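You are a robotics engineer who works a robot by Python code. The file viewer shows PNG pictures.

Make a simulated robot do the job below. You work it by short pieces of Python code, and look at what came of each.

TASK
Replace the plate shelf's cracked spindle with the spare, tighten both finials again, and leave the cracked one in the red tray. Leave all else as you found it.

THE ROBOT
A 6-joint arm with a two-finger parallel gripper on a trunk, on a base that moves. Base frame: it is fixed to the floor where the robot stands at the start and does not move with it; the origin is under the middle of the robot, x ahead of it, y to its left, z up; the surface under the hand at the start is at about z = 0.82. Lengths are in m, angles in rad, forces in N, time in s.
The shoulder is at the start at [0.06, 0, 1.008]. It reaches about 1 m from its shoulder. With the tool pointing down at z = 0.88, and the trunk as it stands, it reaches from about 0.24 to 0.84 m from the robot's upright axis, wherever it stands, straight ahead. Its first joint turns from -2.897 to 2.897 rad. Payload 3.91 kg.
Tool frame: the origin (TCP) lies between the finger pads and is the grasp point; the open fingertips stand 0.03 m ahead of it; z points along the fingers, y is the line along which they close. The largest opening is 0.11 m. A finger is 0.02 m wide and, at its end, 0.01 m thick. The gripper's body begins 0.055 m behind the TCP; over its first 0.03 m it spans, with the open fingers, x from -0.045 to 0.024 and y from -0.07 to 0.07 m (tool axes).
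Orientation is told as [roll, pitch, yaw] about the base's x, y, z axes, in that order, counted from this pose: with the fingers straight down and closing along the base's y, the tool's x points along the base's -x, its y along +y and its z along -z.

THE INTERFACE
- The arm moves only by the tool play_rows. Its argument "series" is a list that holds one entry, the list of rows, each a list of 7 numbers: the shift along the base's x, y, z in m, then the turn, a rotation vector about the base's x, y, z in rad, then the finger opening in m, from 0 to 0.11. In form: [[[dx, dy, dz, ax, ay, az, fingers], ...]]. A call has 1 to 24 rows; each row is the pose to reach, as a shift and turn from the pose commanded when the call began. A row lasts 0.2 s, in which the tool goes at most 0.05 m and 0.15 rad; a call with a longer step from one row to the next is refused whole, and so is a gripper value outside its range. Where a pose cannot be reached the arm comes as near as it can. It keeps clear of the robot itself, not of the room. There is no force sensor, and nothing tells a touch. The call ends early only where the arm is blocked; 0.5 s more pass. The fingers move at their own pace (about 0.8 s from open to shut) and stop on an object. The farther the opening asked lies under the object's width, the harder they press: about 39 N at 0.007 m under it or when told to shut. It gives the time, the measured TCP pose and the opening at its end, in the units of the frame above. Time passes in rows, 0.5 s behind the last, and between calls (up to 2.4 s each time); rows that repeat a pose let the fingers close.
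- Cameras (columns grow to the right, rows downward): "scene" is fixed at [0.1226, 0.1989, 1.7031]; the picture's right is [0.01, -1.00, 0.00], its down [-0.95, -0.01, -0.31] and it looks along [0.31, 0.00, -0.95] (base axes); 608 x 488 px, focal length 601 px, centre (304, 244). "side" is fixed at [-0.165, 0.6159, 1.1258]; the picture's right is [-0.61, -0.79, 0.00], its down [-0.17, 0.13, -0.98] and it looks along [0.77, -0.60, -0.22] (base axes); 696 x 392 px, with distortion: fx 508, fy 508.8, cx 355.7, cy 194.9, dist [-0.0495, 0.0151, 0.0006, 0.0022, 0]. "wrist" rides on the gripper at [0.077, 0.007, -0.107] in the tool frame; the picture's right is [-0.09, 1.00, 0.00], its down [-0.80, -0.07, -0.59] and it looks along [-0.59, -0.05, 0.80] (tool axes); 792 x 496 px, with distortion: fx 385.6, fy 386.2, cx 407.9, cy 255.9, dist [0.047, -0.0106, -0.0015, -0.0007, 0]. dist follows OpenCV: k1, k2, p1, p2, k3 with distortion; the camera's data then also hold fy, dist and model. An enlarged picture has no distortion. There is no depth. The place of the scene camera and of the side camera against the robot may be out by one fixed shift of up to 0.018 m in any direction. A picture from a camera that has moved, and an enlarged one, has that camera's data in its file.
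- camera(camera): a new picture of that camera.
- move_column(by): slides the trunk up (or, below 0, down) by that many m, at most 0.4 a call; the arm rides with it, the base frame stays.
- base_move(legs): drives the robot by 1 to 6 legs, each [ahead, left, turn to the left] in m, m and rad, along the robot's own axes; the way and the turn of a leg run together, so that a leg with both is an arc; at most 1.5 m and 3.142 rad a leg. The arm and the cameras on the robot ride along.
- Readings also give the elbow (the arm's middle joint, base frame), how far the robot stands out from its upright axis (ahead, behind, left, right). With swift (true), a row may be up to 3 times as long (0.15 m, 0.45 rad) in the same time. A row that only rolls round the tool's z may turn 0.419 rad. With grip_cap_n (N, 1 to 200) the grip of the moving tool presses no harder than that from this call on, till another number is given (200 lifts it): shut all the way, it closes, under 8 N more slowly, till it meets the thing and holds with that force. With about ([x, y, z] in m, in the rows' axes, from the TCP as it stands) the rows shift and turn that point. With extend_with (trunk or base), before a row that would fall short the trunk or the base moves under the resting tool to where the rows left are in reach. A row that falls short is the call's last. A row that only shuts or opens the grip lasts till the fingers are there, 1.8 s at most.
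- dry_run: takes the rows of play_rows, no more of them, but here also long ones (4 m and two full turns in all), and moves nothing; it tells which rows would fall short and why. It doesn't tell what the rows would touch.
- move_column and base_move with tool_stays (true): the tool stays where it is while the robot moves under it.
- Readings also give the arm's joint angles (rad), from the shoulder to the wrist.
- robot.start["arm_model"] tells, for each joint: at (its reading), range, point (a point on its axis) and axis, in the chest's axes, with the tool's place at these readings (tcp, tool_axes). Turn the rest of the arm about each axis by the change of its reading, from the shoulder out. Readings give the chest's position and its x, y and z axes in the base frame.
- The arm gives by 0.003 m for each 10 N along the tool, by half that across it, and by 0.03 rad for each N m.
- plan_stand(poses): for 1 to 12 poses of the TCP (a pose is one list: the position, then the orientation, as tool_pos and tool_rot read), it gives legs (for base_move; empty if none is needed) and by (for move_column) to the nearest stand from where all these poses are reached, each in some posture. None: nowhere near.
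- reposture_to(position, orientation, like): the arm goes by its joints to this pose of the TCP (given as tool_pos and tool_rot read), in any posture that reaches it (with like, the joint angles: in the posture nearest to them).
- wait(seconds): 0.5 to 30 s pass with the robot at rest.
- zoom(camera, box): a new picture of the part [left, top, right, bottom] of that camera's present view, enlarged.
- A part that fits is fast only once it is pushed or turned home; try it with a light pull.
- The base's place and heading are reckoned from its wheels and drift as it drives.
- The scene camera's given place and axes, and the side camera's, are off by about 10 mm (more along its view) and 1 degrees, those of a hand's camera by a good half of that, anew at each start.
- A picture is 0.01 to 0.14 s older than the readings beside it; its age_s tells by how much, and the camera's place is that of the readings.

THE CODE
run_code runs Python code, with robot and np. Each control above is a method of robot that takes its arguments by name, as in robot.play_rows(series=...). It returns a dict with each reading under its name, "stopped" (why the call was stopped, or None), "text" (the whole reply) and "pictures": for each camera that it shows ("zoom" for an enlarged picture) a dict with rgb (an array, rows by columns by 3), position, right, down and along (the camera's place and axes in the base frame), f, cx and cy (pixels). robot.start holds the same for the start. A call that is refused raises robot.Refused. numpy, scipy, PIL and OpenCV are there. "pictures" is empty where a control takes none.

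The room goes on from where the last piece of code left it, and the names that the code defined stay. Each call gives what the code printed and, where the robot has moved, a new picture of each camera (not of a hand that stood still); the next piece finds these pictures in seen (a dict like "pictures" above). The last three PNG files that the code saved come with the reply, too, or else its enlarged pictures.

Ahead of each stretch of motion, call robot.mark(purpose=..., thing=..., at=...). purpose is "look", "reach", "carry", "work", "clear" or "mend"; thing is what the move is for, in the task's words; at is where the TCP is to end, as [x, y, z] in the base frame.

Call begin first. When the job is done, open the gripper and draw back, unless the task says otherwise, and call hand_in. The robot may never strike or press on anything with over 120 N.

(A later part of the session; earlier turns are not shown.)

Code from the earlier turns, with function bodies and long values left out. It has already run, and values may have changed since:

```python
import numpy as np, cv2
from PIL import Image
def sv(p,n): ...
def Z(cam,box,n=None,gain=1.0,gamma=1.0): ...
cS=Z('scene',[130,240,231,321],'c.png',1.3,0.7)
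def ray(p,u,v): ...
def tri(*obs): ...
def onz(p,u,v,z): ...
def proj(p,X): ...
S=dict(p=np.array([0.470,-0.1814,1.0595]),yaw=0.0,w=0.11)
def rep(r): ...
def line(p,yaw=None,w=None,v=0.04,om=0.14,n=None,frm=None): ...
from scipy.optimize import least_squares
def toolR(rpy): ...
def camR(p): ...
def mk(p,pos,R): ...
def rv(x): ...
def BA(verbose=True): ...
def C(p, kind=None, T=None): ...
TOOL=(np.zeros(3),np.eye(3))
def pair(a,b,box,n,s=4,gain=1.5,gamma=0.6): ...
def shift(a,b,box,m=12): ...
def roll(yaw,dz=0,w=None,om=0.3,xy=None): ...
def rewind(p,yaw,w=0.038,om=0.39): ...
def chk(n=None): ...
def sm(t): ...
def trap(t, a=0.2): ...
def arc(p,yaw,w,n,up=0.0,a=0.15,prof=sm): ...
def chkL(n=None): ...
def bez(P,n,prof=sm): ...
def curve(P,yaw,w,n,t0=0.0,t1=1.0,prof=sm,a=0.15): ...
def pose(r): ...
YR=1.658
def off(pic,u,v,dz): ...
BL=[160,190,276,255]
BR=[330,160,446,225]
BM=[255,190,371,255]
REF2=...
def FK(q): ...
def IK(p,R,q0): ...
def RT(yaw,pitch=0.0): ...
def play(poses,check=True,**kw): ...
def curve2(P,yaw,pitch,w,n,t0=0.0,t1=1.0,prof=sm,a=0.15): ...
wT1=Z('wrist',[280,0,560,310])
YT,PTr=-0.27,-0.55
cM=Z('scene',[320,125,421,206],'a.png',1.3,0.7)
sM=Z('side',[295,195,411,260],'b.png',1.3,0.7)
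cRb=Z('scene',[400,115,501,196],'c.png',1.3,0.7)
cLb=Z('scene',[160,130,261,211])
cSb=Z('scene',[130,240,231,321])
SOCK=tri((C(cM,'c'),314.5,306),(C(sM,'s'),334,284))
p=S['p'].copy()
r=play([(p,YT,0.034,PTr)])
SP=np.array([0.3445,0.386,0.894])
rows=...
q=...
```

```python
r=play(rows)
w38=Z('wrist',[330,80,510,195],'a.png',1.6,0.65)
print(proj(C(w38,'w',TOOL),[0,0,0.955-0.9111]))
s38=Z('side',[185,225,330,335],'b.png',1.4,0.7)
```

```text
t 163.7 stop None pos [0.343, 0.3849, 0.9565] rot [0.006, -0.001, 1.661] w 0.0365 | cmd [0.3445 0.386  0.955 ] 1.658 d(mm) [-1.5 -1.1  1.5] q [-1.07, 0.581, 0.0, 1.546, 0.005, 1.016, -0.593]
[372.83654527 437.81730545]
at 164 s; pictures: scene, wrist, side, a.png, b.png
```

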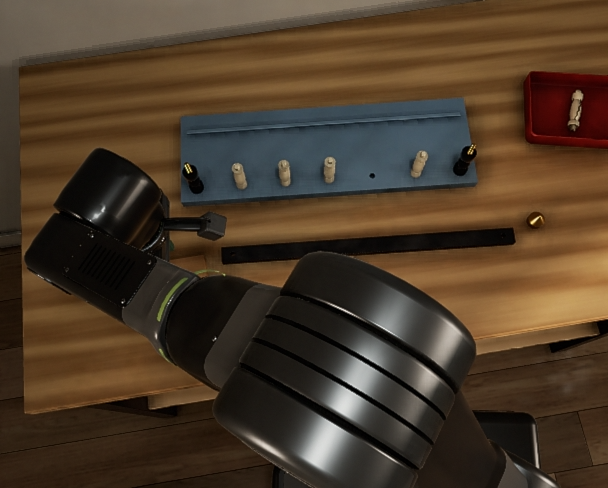

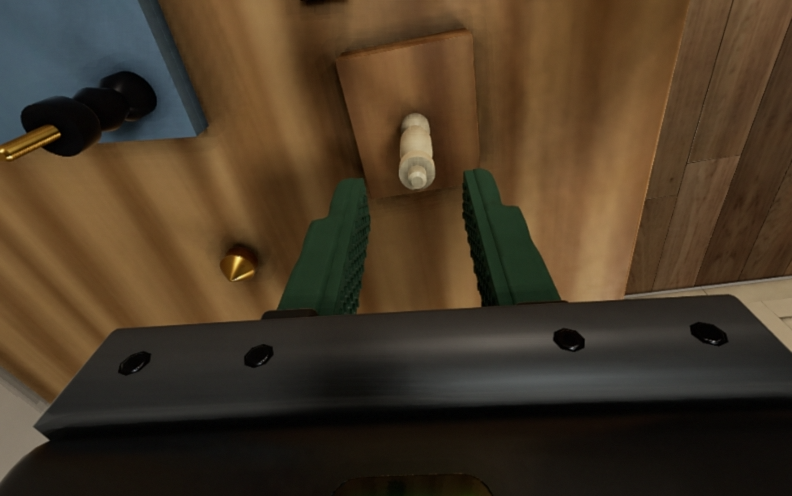

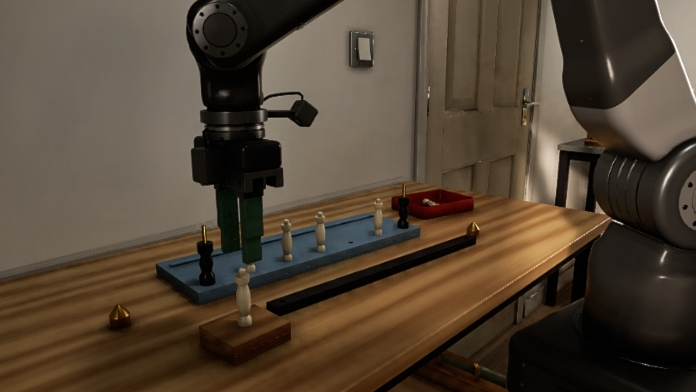

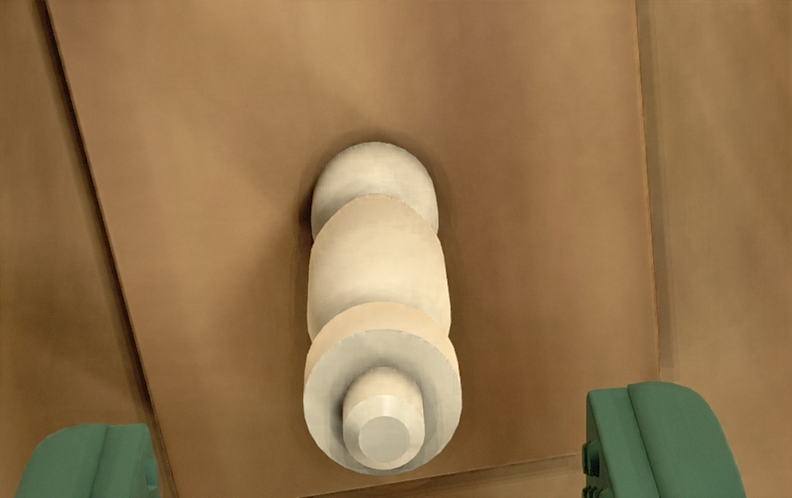

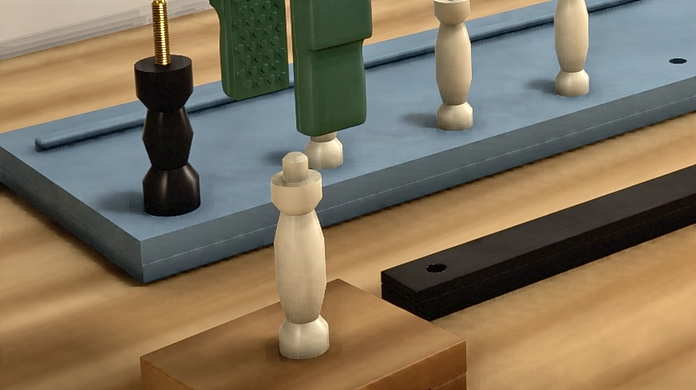

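```python
o=off(w38,384,439,0.9555-0.9111);print(o)
SP=np.array([0.3445+o[0]*0.8,0.386+o[1]*0.8,0.894])
r=play([(SP+[0,0,h],YR,0.034) for h in (0.05,0.032,0.014,0.004,0)]+[(SP,YR,0.0)])
w39=Z('wrist',[330,100,510,280],'a.png',1.6,0.65);rS=r
robot.mark(purpose='carry',thing='spare spindle',at=[0.5192,0.1002,0.889])
r=play([(SP+[0,0,h],YR,0.0) for h in (0.002,0.006,0.012,0.02)])
w40=Z('wrist',[330,100,510,280],'b.png',1.6,0.65)
s40=Z('side',[185,245,330,335],'c.png',1.4,0.7)
```

```text
[-0.0011  0.0004 -0.0444]
t 165.8 stop None pos [0.3445, 0.3864, 0.8935] rot [0.004, -0.001, 1.661] w 0.0149 | cmd [0.3436 0.3863 0.894 ] 1.658 d(mm) [ 0.9  0.1 -0.5] q [-1.072, 0.686, 0.0, 1.593, 0.003, 0.862, -0.592]
t 166.9 stop None pos [0.3433, 0.3848, 0.9141] rot [0.001, 0.001, 1.662] w 0.0149 | cmd [0.3436 0.3863 0.914 ] 1.658 d(mm) [-0.3 -1.5  0.1] q [-1.073, 0.649, 0.0, 1.585, 0.003, 0.908, -0.59]
at 167 s; pictures: scene, wrist, side, a.png, b.png, c.png
```

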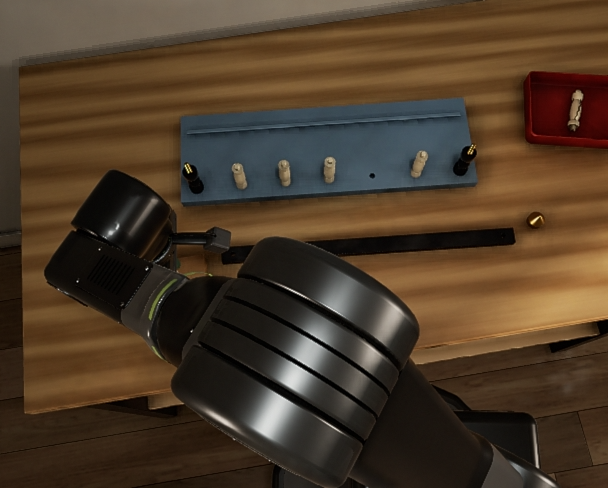

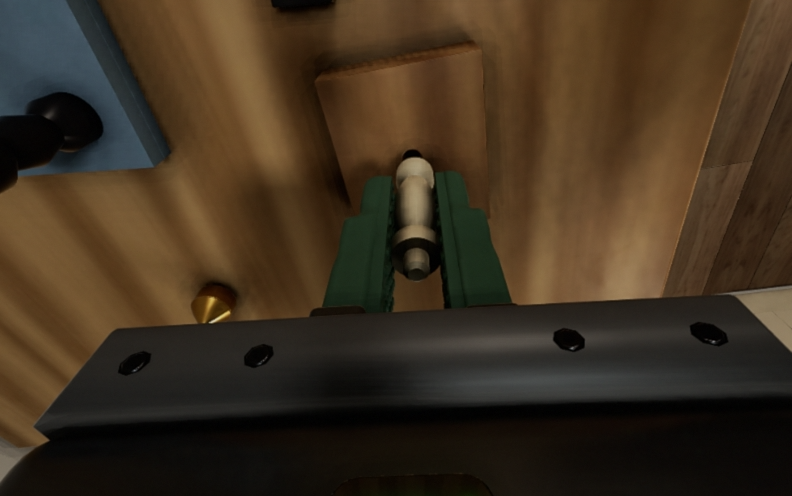

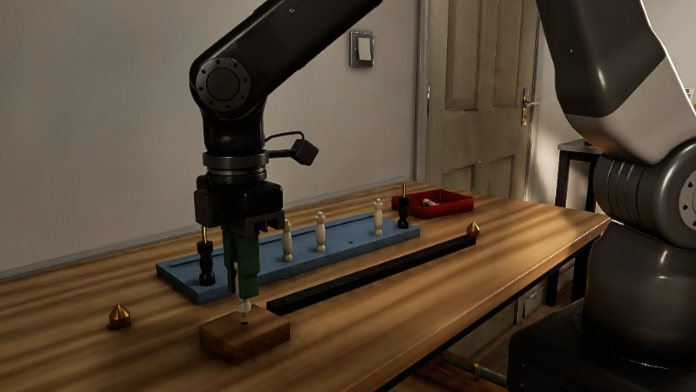

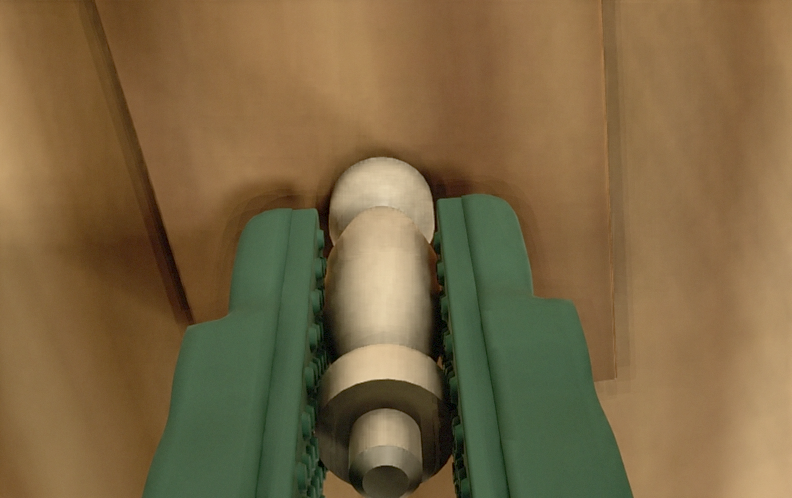

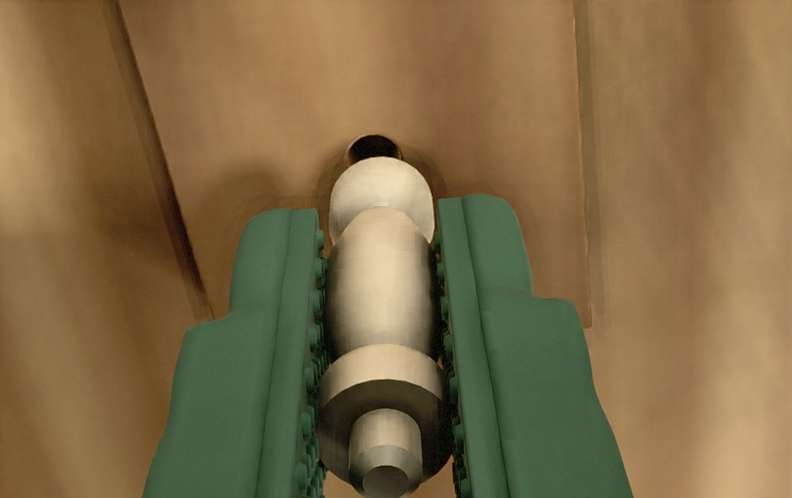

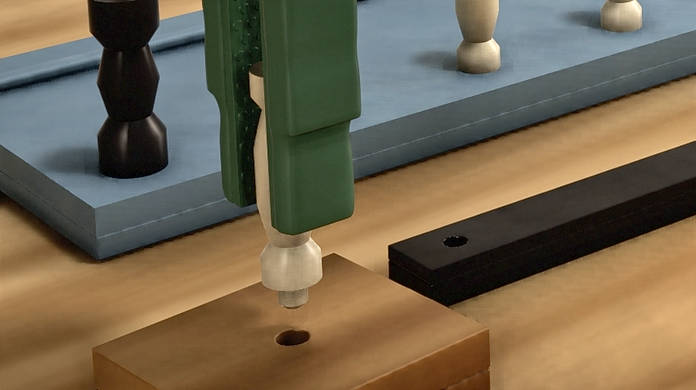

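```python
SK=np.array([0.519,0.1003,0.889]);p=S['p'].copy()
rows=curve([p+[0,0,0.05],[0.38,0.28,0.97],[0.44,0.10,0.97],[SK[0],SK[1],0.975],[SK[0],SK[1],0.917]],YR,0.0,14,prof=lambda t:trap(t,0.3))
for q in rows: print(q[0].round(3),end=' ')
r=play(rows)
w41=Z('wrist',[330,100,510,280],'a.png',1.6,0.65)
w41z=Z('wrist',[350,105,482,188],'b.png',1.6,0.65)
s41=Z('side',[295,195,411,260],'c.png',1.3,0.7)
```

```text
[0.344 0.386 0.919] [0.346 0.38  0.931] [0.352 0.362 0.944] [0.363 0.332 0.954] [0.377 0.296 0.96 ] [0.393 0.26  0.964] [0.41  0.225 0.966] [0.429 0.19  0.967] [0.451 0.157 0.966] [0.476 0.127 0.961] [0.5   0.108 0.951] [0.515 0.101 0.935] [0.519 0.1   0.922] [0.519 0.1   0.917] t 170.6 stop None pos [0.5196, 0.1013, 0.9175] rot [0.003, 0.001, 1.662] w 0.0149 | cmd [0.519  0.1003 0.917 ] 1.658 d(mm) [0.6 1.  0.5] q [-0.354, 0.63, 0.0, 1.607, 0.002, 0.906, -1.309]
at 171 s; pictures: scene, wrist, side, a.png, b.png, c.png
```

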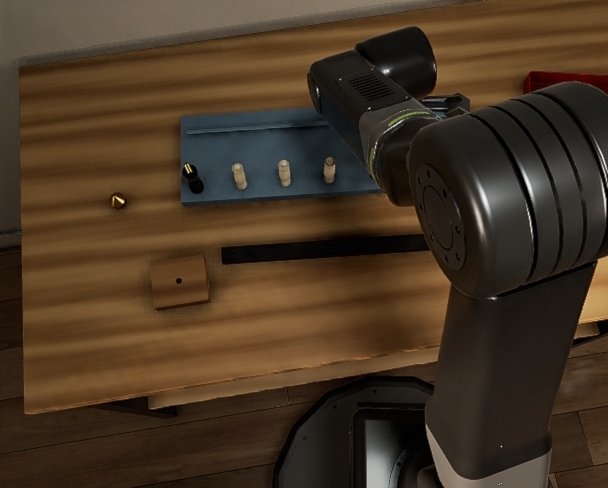

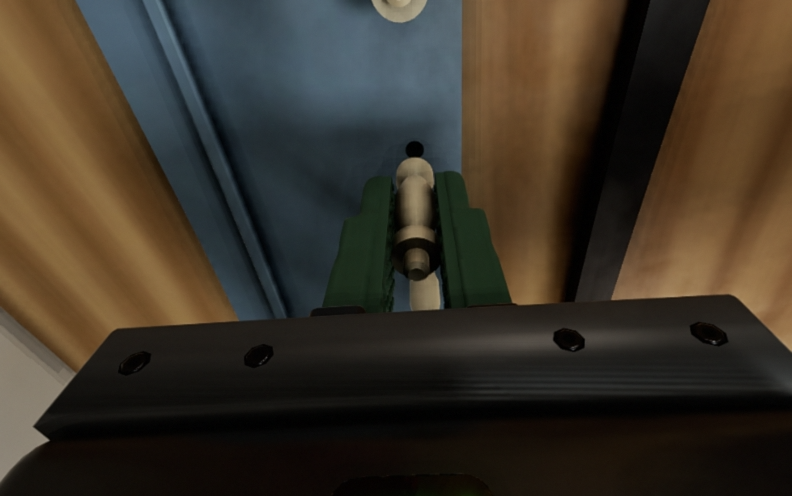

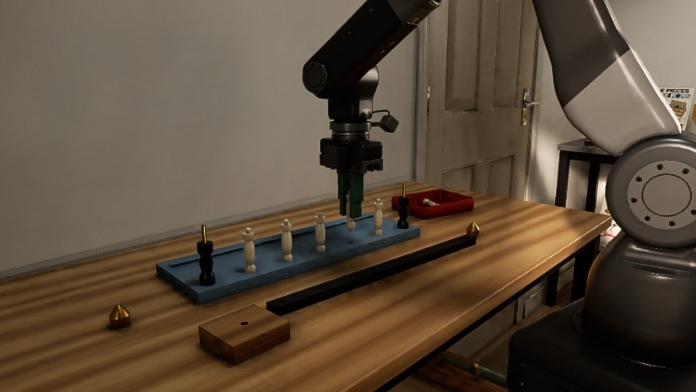

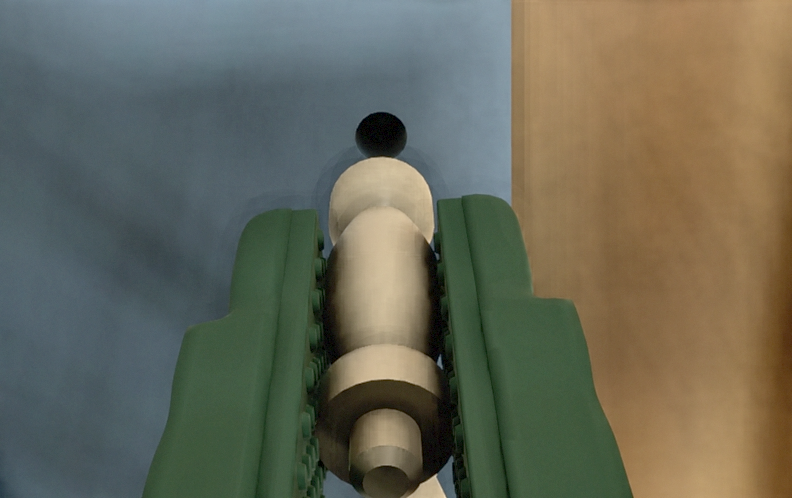

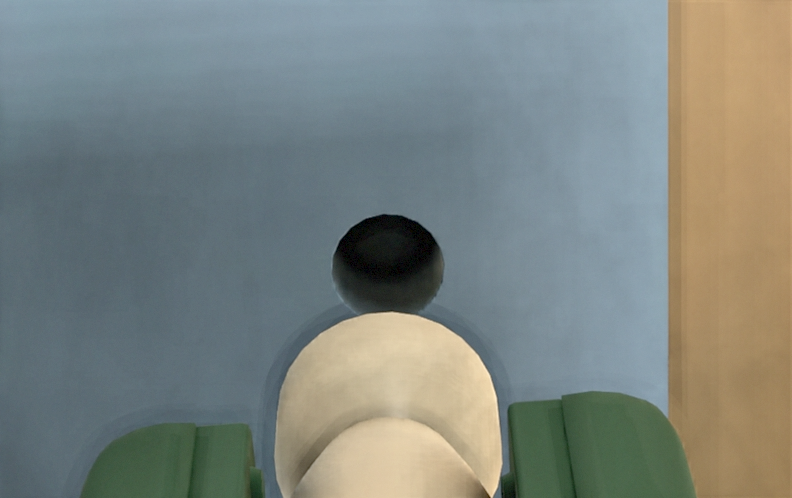

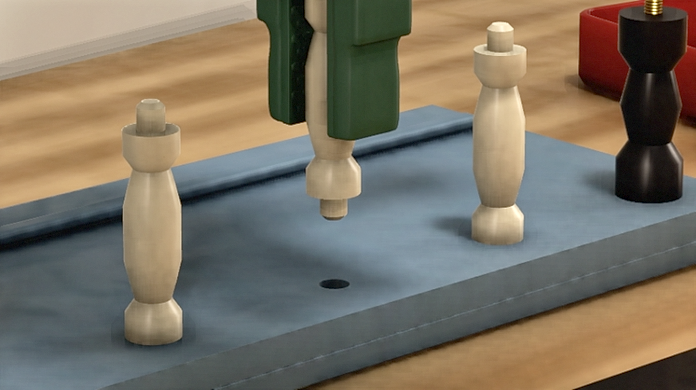

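```python
ct=C(w41z,'w',TOOL)
so=onz(ct,388,267,0.078);print('socket',so, 'dia',onz(ct,444,267,0.078)-onz(ct,332,267,0.078))
pts=np.array([onz(ct,u,v,0.05)[:2] for u,v in ((390,313),(330,327),(452,331),(296,360),(485,367))])
s=least_squares(lambda c:np.linalg.norm(pts-c,axis=1)-0.008,[0,0]);print('foot',s.x,s.fun)
cs=C(s41,'s');print(proj(cs,[0.5194,0.0997,0.8392]),proj(cs,[0.5194,0.0997,0.8392+0.021]),proj(cs,[0.5194,0.0997,0.8392+0.028]))
print(RT(YR)@np.r_[so[:2]-s.x,0])
```

```text
socket [0.0001 0.0004 0.078 ] dia [-0.0008  0.0092  0.    ]
foot [-3.48584577e-05  5.40543481e-05] [-3.01559827e-05  6.06748609e-05  2.09118877e-05 -4.87620707e-05
 -2.34713488e-05]
[333.52566024 283.61174245] [333.72986911 214.90485818] [333.7984293  191.83750921]
[-0.00033289 -0.00016448  0.        ]
at 171 s; pictures: none, as the robot has not moved
```

```python
SK=np.array([0.5188,0.1002,0.8882])
r=play([(SK+[0,0,h],YR,0.0) for h in (0.021,0.013,0.009,0.006,0.003,0.0)])
s42=Z('side',[295,195,411,260],'c.png',1.3,0.7)
w42=Z('wrist',[330,100,510,280],'a.png',1.6,0.65)
print(shift(sM,s42,(110,200,200,355)),shift(sM,s42,(460,150,540,250)))
```

```text
t 172.1 stop None pos [0.5184, 0.1, 0.8894] rot [0.003, 0.001, 1.662] w 0.0149 | cmd [0.5188 0.1002 0.8882] 1.658 d(mm) [-0.4 -0.2  1.2] q [-0.353, 0.681, 0.0, 1.628, 0.002, 0.836, -1.311]
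(-0.5, 1.03, 0.839) (0.09, -0.01, 0.968)
at 172 s; pictures: scene, wrist, side, c.png, a.png
```

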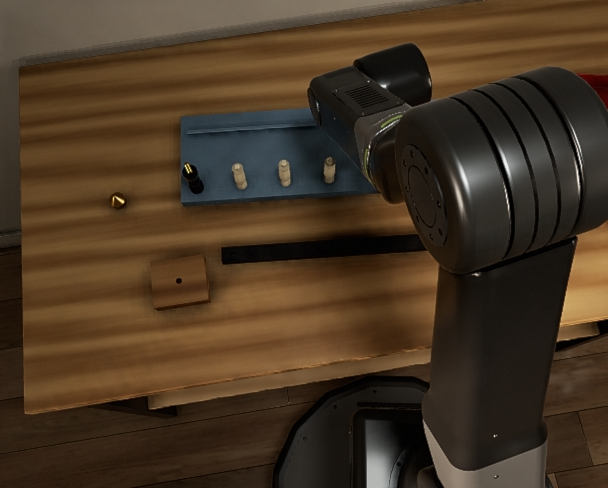

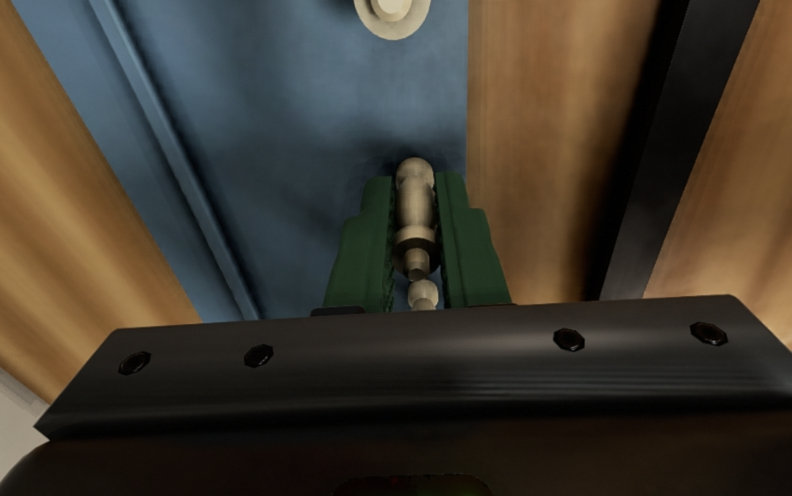

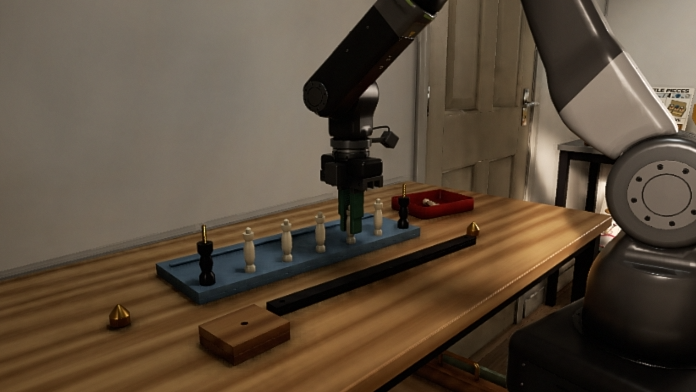

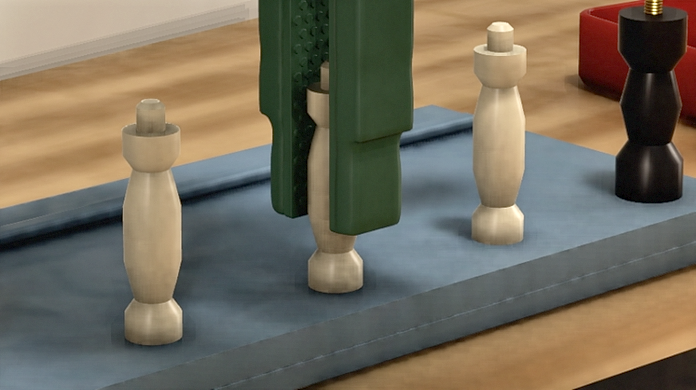

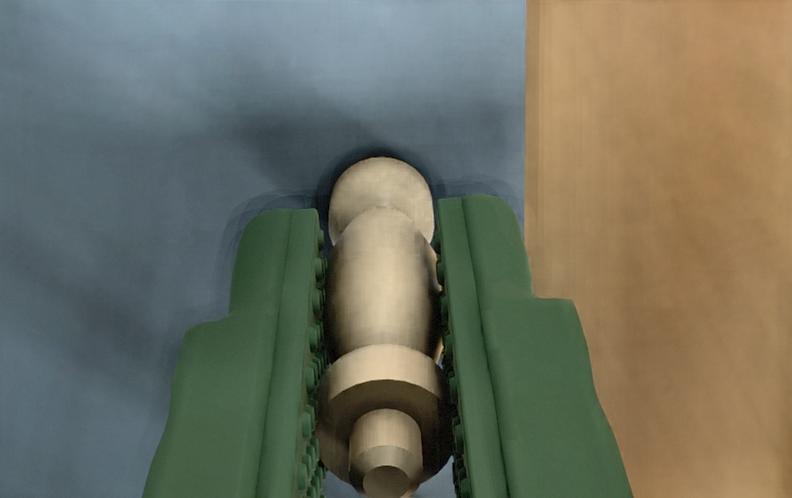

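```python
robot.mark(purpose='clear',thing='spare spindle',at=[0.5188,0.1002,0.95])
p=S['p'].copy()
r=play([(p,YR,0.036),(p+[0,0,0.008],YR,0.036),(p+[0,0,0.026],YR,0.036),(p+[0,0,0.05],YR,0.036)])
s43=Z('side',[295,195,411,260],'c.png',1.3,0.7);w43=Z('wrist',[330,80,510,195],'b.png',1.6,0.65);r43=r
robot.mark(purpose='reach',thing='rail',at=[0.408,0.108,0.8505])
PT2=np.array([0.408,0.108,0.8506]);p=S['p'].copy()
rows=curve([p+[0,0,0.035],p+[-0.02,0,0.035],[PT2[0],PT2[1],0.99],[PT2[0],PT2[1],0.95],PT2],YR,0.04,12,prof=lambda t:trap(t,0.35))
for q in rows: print(q[0].round(3),end=' ')
r=play(rows)
wT2=Z('wrist',[280,0,560,310]);pair(wT1,wT2,(200,0,600,496),'a.png',1.3,1.8)
```

```text
t 173.8 stop None pos [0.5187, 0.1008, 0.9366] rot [0.003, 0.001, 1.662] w 0.0359 | cmd [0.5188 0.1002 0.9382] 1.658 d(mm) [-0.1  0.6 -1.6] q [-0.353, 0.593, 0.0, 1.593, 0.002, 0.958, -1.309]
[0.519 0.1   0.942] [0.517 0.1   0.952] [0.506 0.101 0.964] [0.483 0.102 0.971] [0.455 0.104 0.969] [0.43  0.106 0.957] [0.415 0.107 0.933] [0.41  0.108 0.905] [0.408 0.108 0.881] [0.408 0.108 0.864] [0.408 0.108 0.854] [0.408 0.108 0.851] t 176.5 stop None pos [0.4079, 0.1076, 0.8517] rot [0.005, 0.0, 1.662] w 0.0397 | cmd [0.408  0.108  0.8506] 1.658 d(mm) [-0.1 -0.4  1.1] q [-0.478, 0.618, 0.0, 1.958, 0.003, 0.567, -1.187]
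at 177 s; pictures: scene, wrist, side, c.png, b.png, a.png
```

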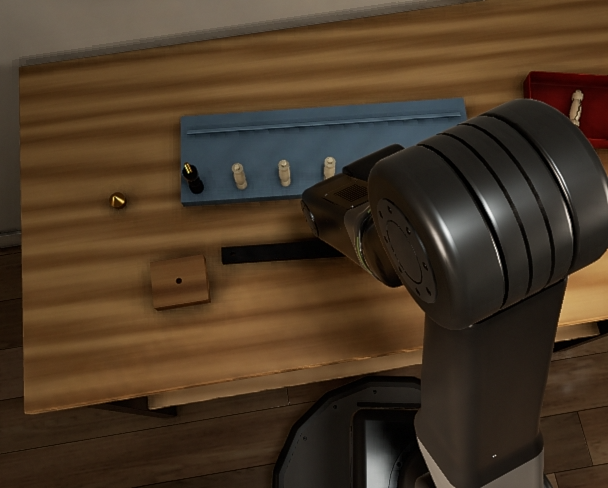

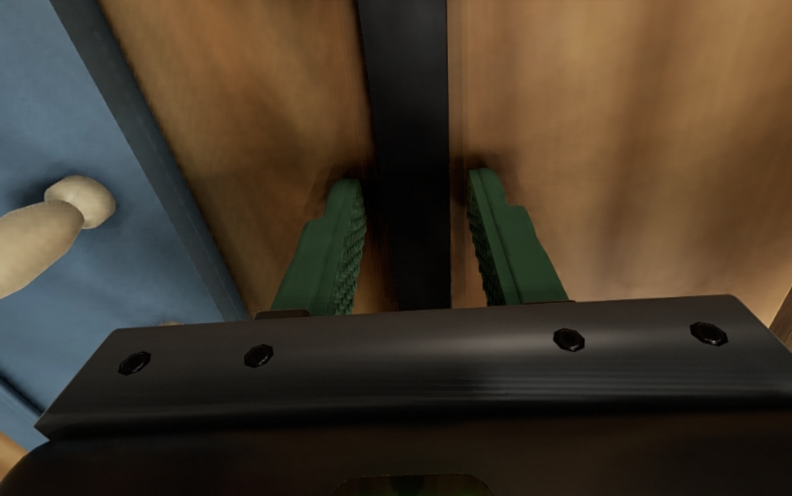

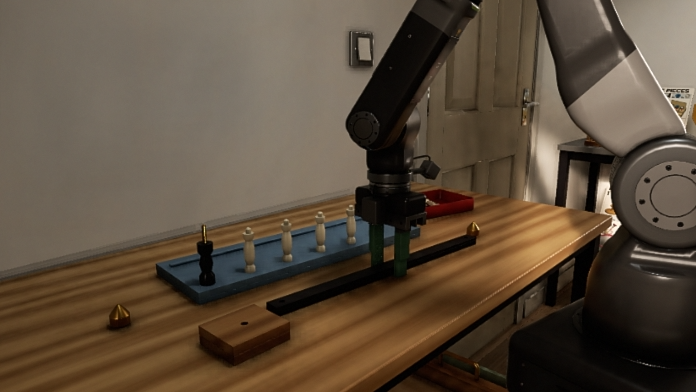

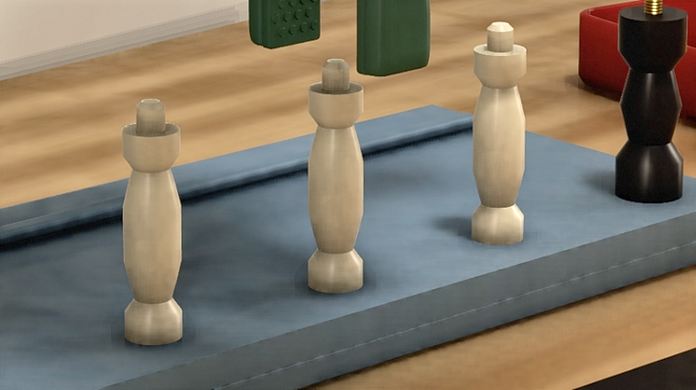

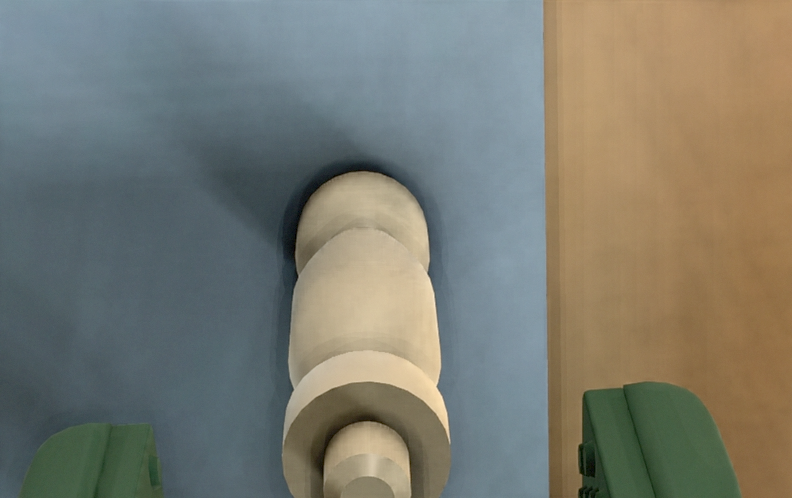

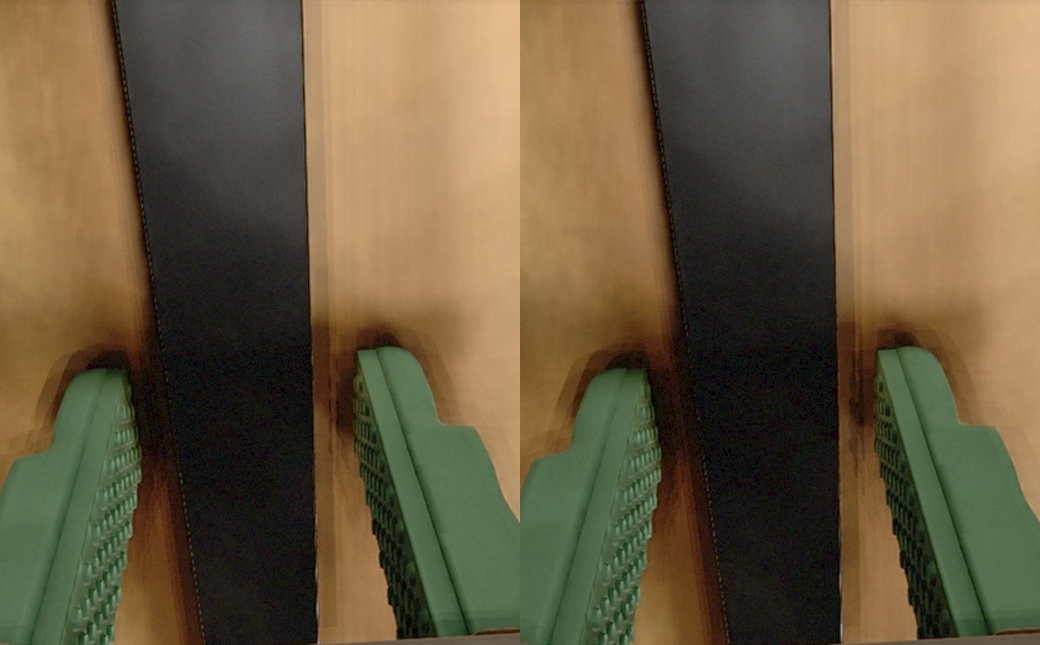

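```python
p=S['p'].copy()
r=play([(p,YR,0.0)])
robot.mark(purpose='carry',thing='rail',at=[0.5127,0.168,0.9303])
H=np.array([0.5129,0.1682,0.9603])
rows=curve([p+[0,0,0.11],p+[0,0,0.145],[H[0],H[1],1.0],[H[0],H[1],0.99],H],YR,0.0,15,prof=lambda t:trap(t,0.35))
for q in rows: print(q[0].round(3),end=' ')
r=play(rows)
hL=Z('side',BL,'a.png',1.4,0.65);hR=Z('side',BR,'b.png',1.4,0.65);hc=Z('scene',[160,130,261,211],'c.png',1.5,0.6);hw=Z('wrist',[280,0,560,310])
```

```text
t 177.3 stop None pos [0.4082, 0.1075, 0.8514] rot [0.005, 0.0, 1.662] w 0.0238 | cmd [0.408  0.108  0.8506] 1.658 d(mm) [ 0.2 -0.5  0.8] q [-0.478, 0.62, 0.0, 1.958, 0.003, 0.569, -1.187]
[0.408 0.108 0.853] [0.408 0.108 0.86 ] [0.408 0.108 0.872] [0.408 0.108 0.888] [0.41  0.109 0.909] [0.414 0.111 0.933] [0.423 0.117 0.956] [0.438 0.125 0.973] [0.457 0.136 0.984] [0.478 0.148 0.989] [0.496 0.159 0.988] [0.509 0.166 0.98 ] [0.513 0.168 0.97 ] [0.513 0.168 0.963] [0.513 0.168 0.96 ] t 180.6 stop None pos [0.5143, 0.1693, 0.9601] rot [0.005, 0.0, 1.662] w 0.0238 | cmd [0.5129 0.1682 0.9603] 1.658 d(mm) [ 1.4  1.1 -0.2] q [-0.49, 0.586, 0.0, 1.524, 0.002, 1.035, -1.173]
at 181 s; pictures: scene, wrist, side, a.png, b.png, c.png
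```

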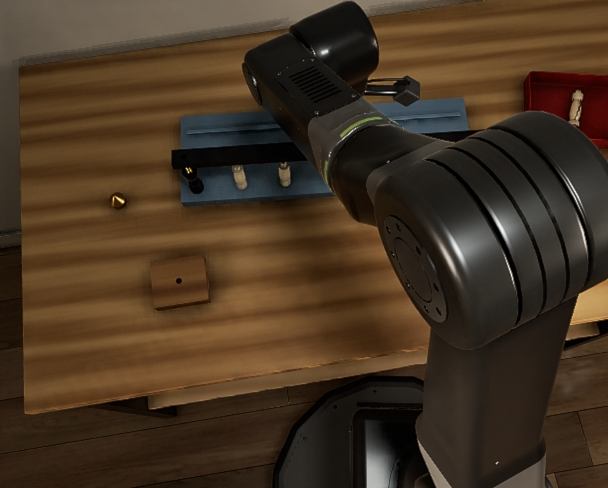

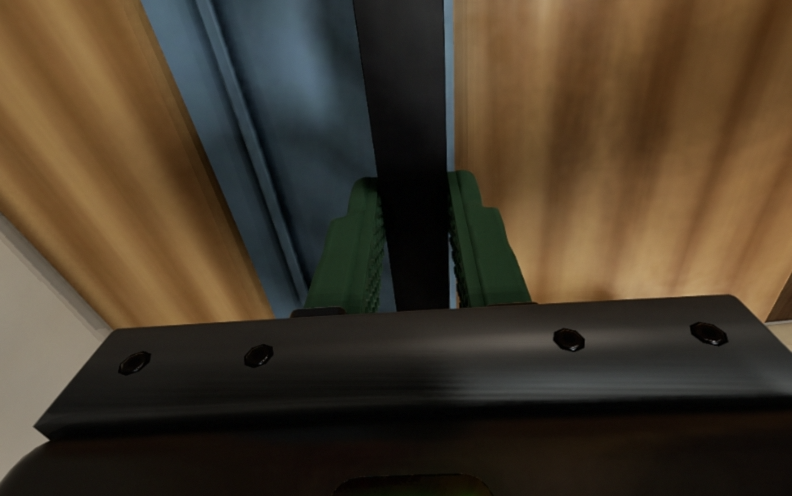

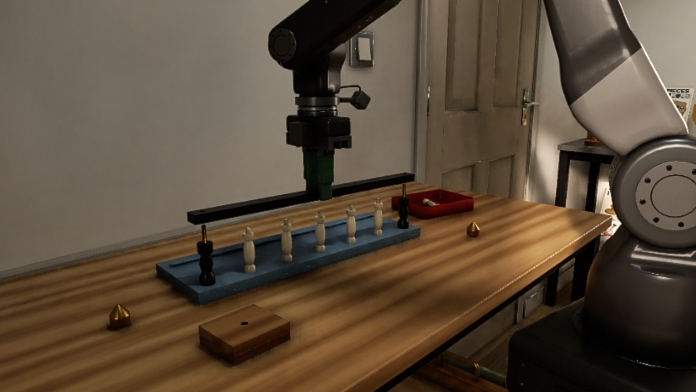

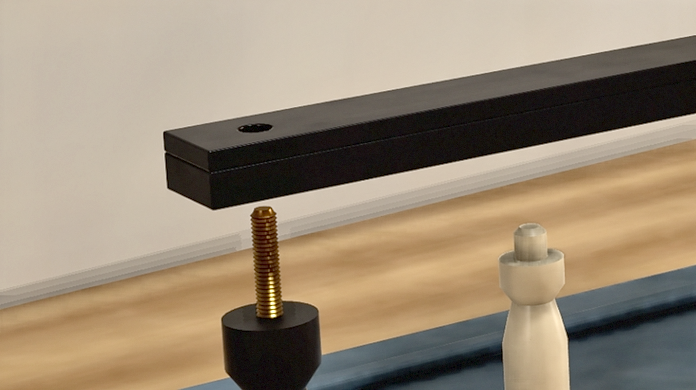

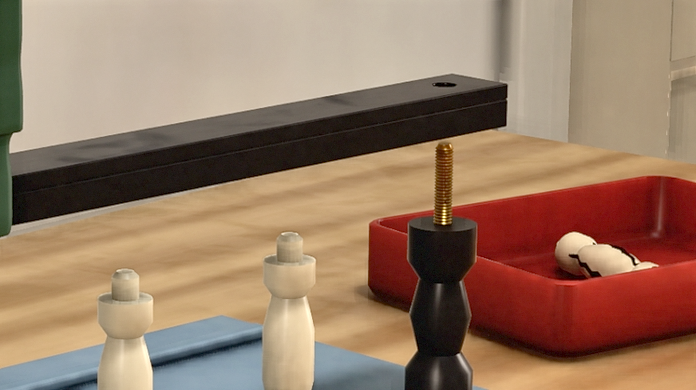

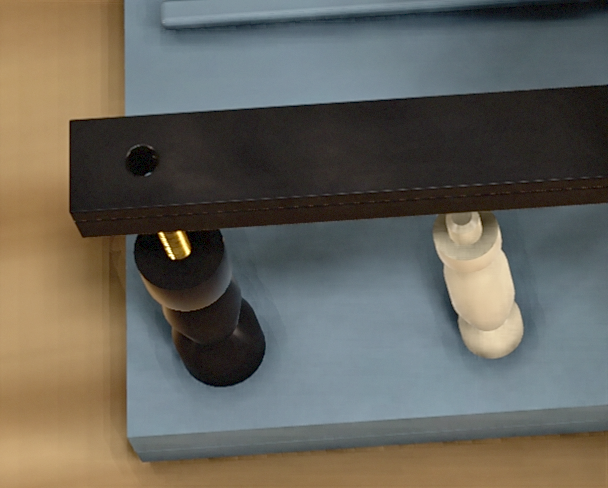

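```python
def show(p,box,n,s=4,gain=1.5,gamma=0.6):
    l,t,rr,bb=box;im=cv2.resize(p['rgb'][t:bb,l:rr],None,fx=s,fy=s,interpolation=cv2.INTER_CUBIC).astype(float)/255
    Image.fromarray((np.clip(im*gain,0,1)**gamma*255).astype(np.uint8)).save(n)
pair(cLb,hc,(110,130,230,290),'a.png',4,2.0,0.55)
show(hL,(215,105,315,335),'b.png',4,2.0,0.55);show(hR,(400,65,520,235),'c.png',4,2.0,0.55)
```

```text
at 181 s; pictures: a.png, b.png, c.png
```

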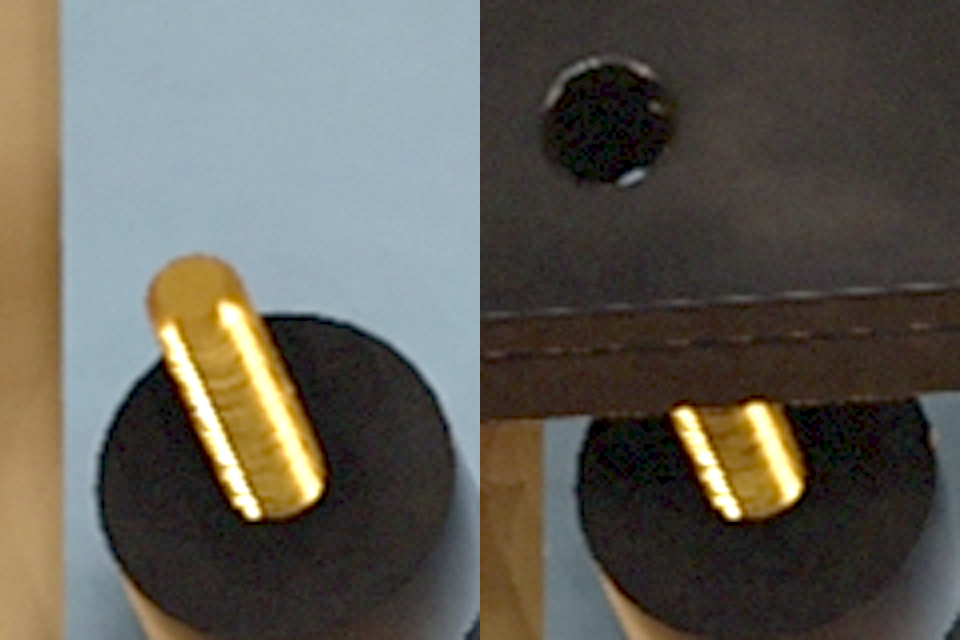

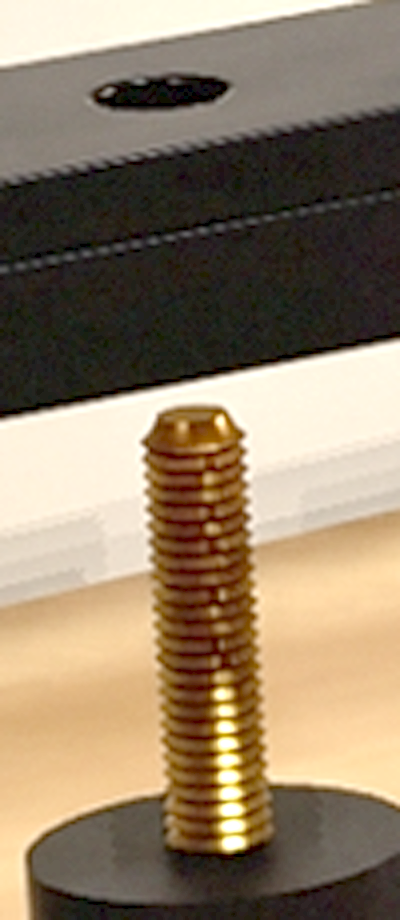

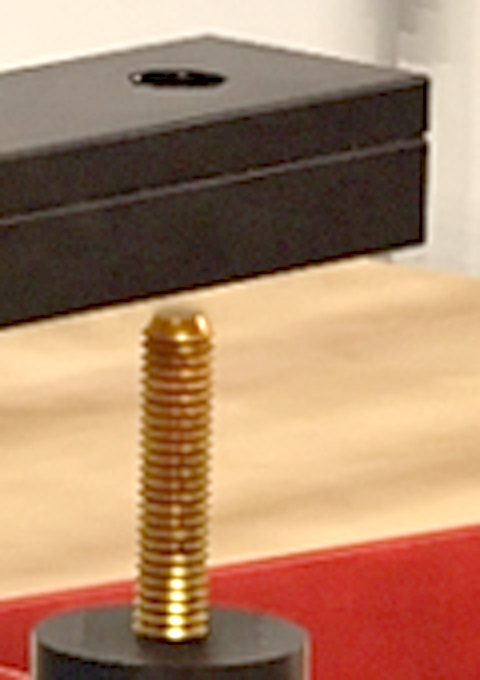

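```python
f=lambda x,o:o+(x+0.5)/4-0.5
studL=tri((C(cLb,'c'),f(193,110),f(291,130)),(C(hL,'s'),f(191,215),f(413,105)));print('studL',studL)
holeL=tri((C(hc,'c'),f(608-480,110),f(121,130)),(C(hL,'s'),f(162,215),f(91,105)));print('holeL',holeL,holeL[0]-studL[0])
studR=tri((C(cRb,'c'),445,176),(C(hR,'s'),f(177,400),f(313,65)));print('studR',studR)
print('len',np.linalg.norm(studL[0]-studR[0]))
# right hole: on its side ray, at the studs' distance from the left hole
Ls=np.linalg.norm(studL[0]-studR[0])
o,d=ray(C(hR,'s'),f(178,400),f(78,65))
t=least_squares(lambda t:np.linalg.norm(o+d*t[0]-holeL[0])-Ls,[0.95]).x[0];holeR=o+d*t;print('holeR',holeR.round(4),(holeR-studR[0]).round(4))
```

```text
studL (array([0.4956, 0.3707, 0.9248]), [0.0, 0.0])
holeL (array([0.4971, 0.3707, 0.9437]), [0.0002, 0.0002]) [0.0015 0.     0.0189]
studR (array([ 0.5313, -0.0359,  0.9251]), [0.0, 0.0])
len 0.40816435415160884
holeR [ 0.532  -0.036   0.9439] [ 0.0007 -0.0001  0.0188]
at 181 s; pictures: none, as the robot has not moved
```

```python
YR2=YR+0.002
H2=H+[-0.0012,0,0]
r=play([(H2+[0,0,h],YR2,0.0) for h in (-0.002,-0.0045,-0.007,-0.010,-0.014,-0.019)])
hL2=Z('side',BL,'a.png',1.4,0.65);hR2=Z('side',BR,'b.png',1.4,0.65);hc2=Z('scene',[160,130,261,211],'c.png',1.5,0.6)
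```

```text
t 182.2 stop None pos [0.5134, 0.169, 0.9405] rot [0.005, 0.0, 1.662] w 0.0238 | cmd [0.5117 0.1682 0.9413] 1.66 d(mm) [ 1.7  0.8 -0.8] q [-0.492, 0.614, 0.0, 1.545, 0.003, 0.986, -1.171]
at 182 s; pictures: scene, wrist, side, a.png, b.png, c.png
```

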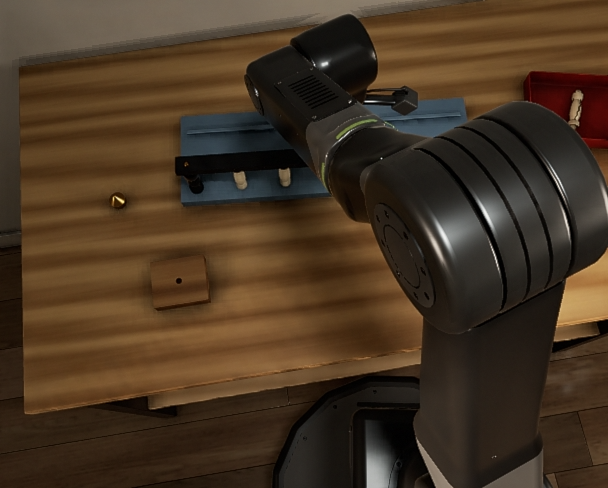

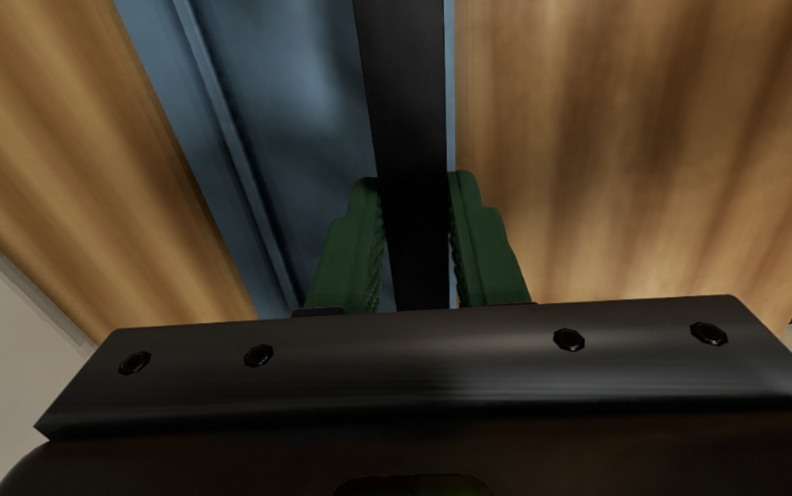

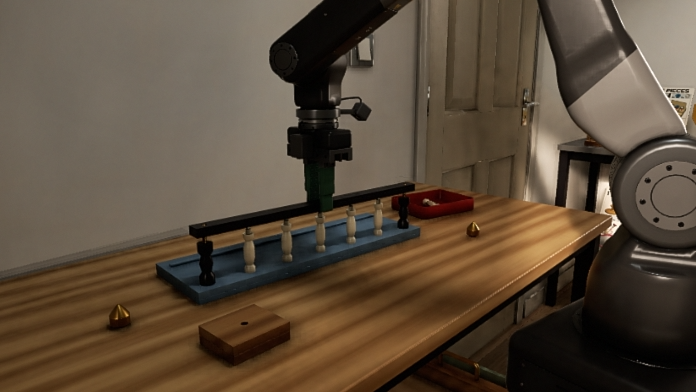

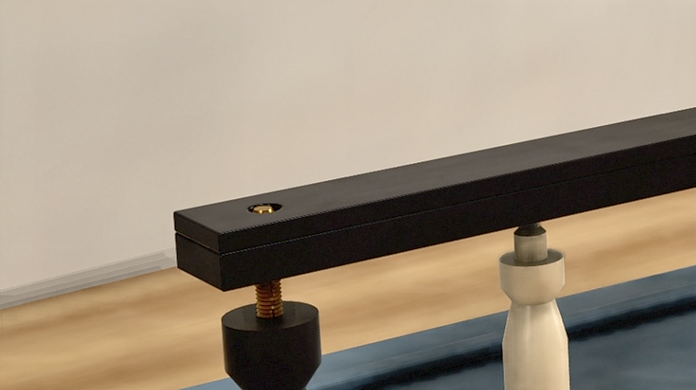

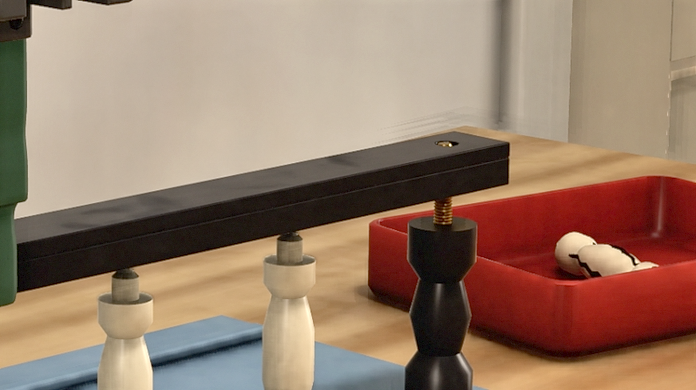

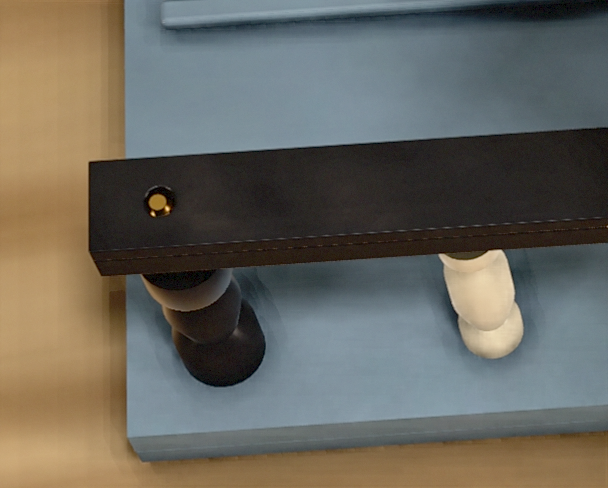

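```python
p=S['p']+[0.0002,0,0]
r=play([(p+[0,0,h],YR2,0.0) for h in (-0.003,-0.0055,-0.008,-0.0105,-0.0132)])
hL3=Z('side',BL,'a.png',1.4,0.65);hR3=Z('side',BR,'b.png',1.4,0.65);hM3=Z('side',BM,'c.png',1.4,0.65)
print('L rail',shift(REF2['L'],hL3,(165,270,235,345),20),'R rail',shift(REF2['R'],hR3,(470,165,520,230),20))
```

```text
t 183.4 stop None pos [0.5127, 0.1689, 0.9297] rot [0.005, 0.0, 1.662] w 0.0238 | cmd [0.5119 0.1682 0.9281] 1.66 d(mm) [0.8 0.7 1.6] q [-0.492, 0.632, 0.0, 1.559, 0.002, 0.956, -1.171]
L rail (0.14, -0.71, 0.998) R rail (-0.16, -2.73, 0.982)
at 183 s; pictures: scene, wrist, side, a.png, b.png, c.png
```

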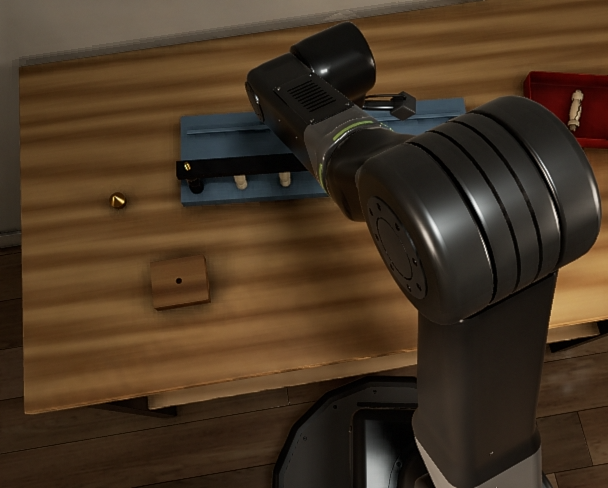

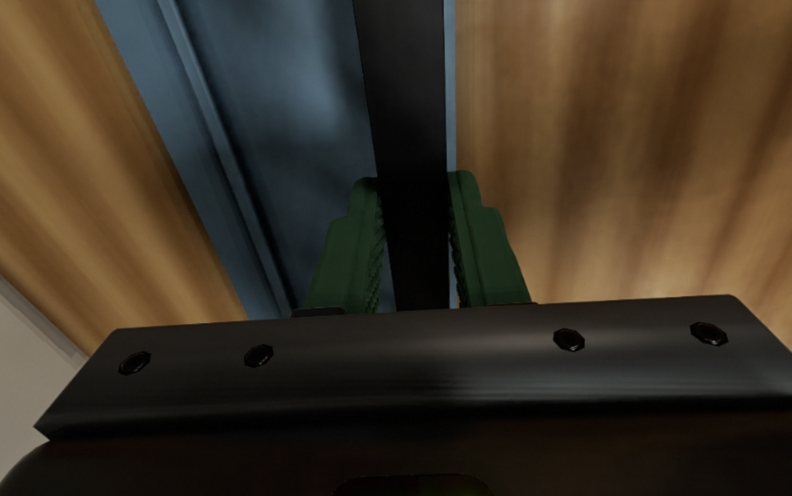

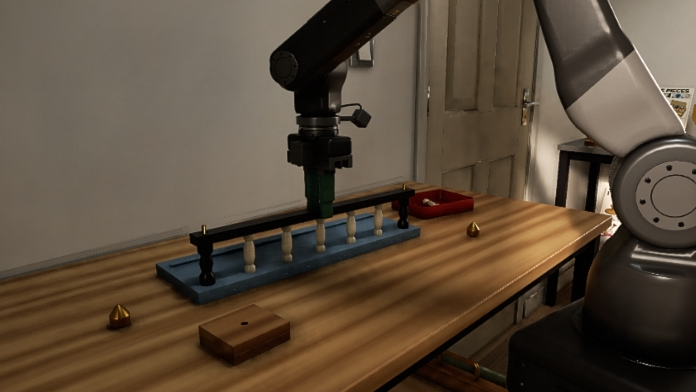

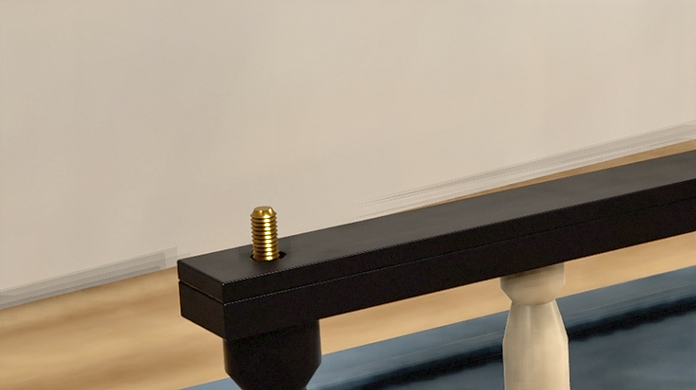

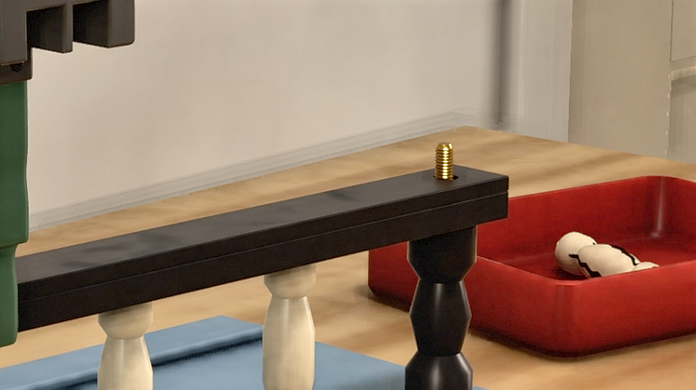

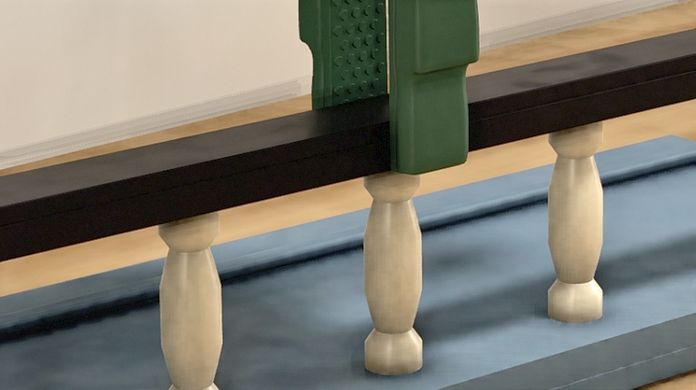

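```python
p=S['p']+[0,0,-0.0012]
r=play([(p,YR2,0.0),(p,YR2,0.042)])
hL4=Z('side',BL,'a.png',1.4,0.65);hR4=Z('side',BR,'b.png',1.4,0.65);hM4=Z('side',BM)
print('L rail',shift(REF2['L'],hL4,(165,270,235,345),20),'R rail',shift(REF2['R'],hR4,(470,165,520,230),20))
print('L post',shift(REF2['L'],hL4,(215,335,330,369),20),'R post',shift(REF2['R'],hR4,(395,260,480,369),20))
pair(REF2['R'],hR4,(395,130,525,290),'c.png',4,2.0,0.55)
```

```text
t 184.3 stop None pos [0.5132, 0.169, 0.9256] rot [0.005, 0.0, 1.662] w 0.042 | cmd [0.5119 0.1682 0.9269] 1.66 d(mm) [ 1.3  0.8 -1.3] q [-0.494, 0.637, 0.0, 1.559, 0.002, 0.951, -1.171]
L rail (0.91, 2.09, 0.999) R rail (-0.18, 0.31, 0.998)
L post (0.02, 1.18, 0.997) R post (0.01, -0.03, 1.0)
at 184 s; pictures: scene, wrist, side, a.png, b.png, c.png
```

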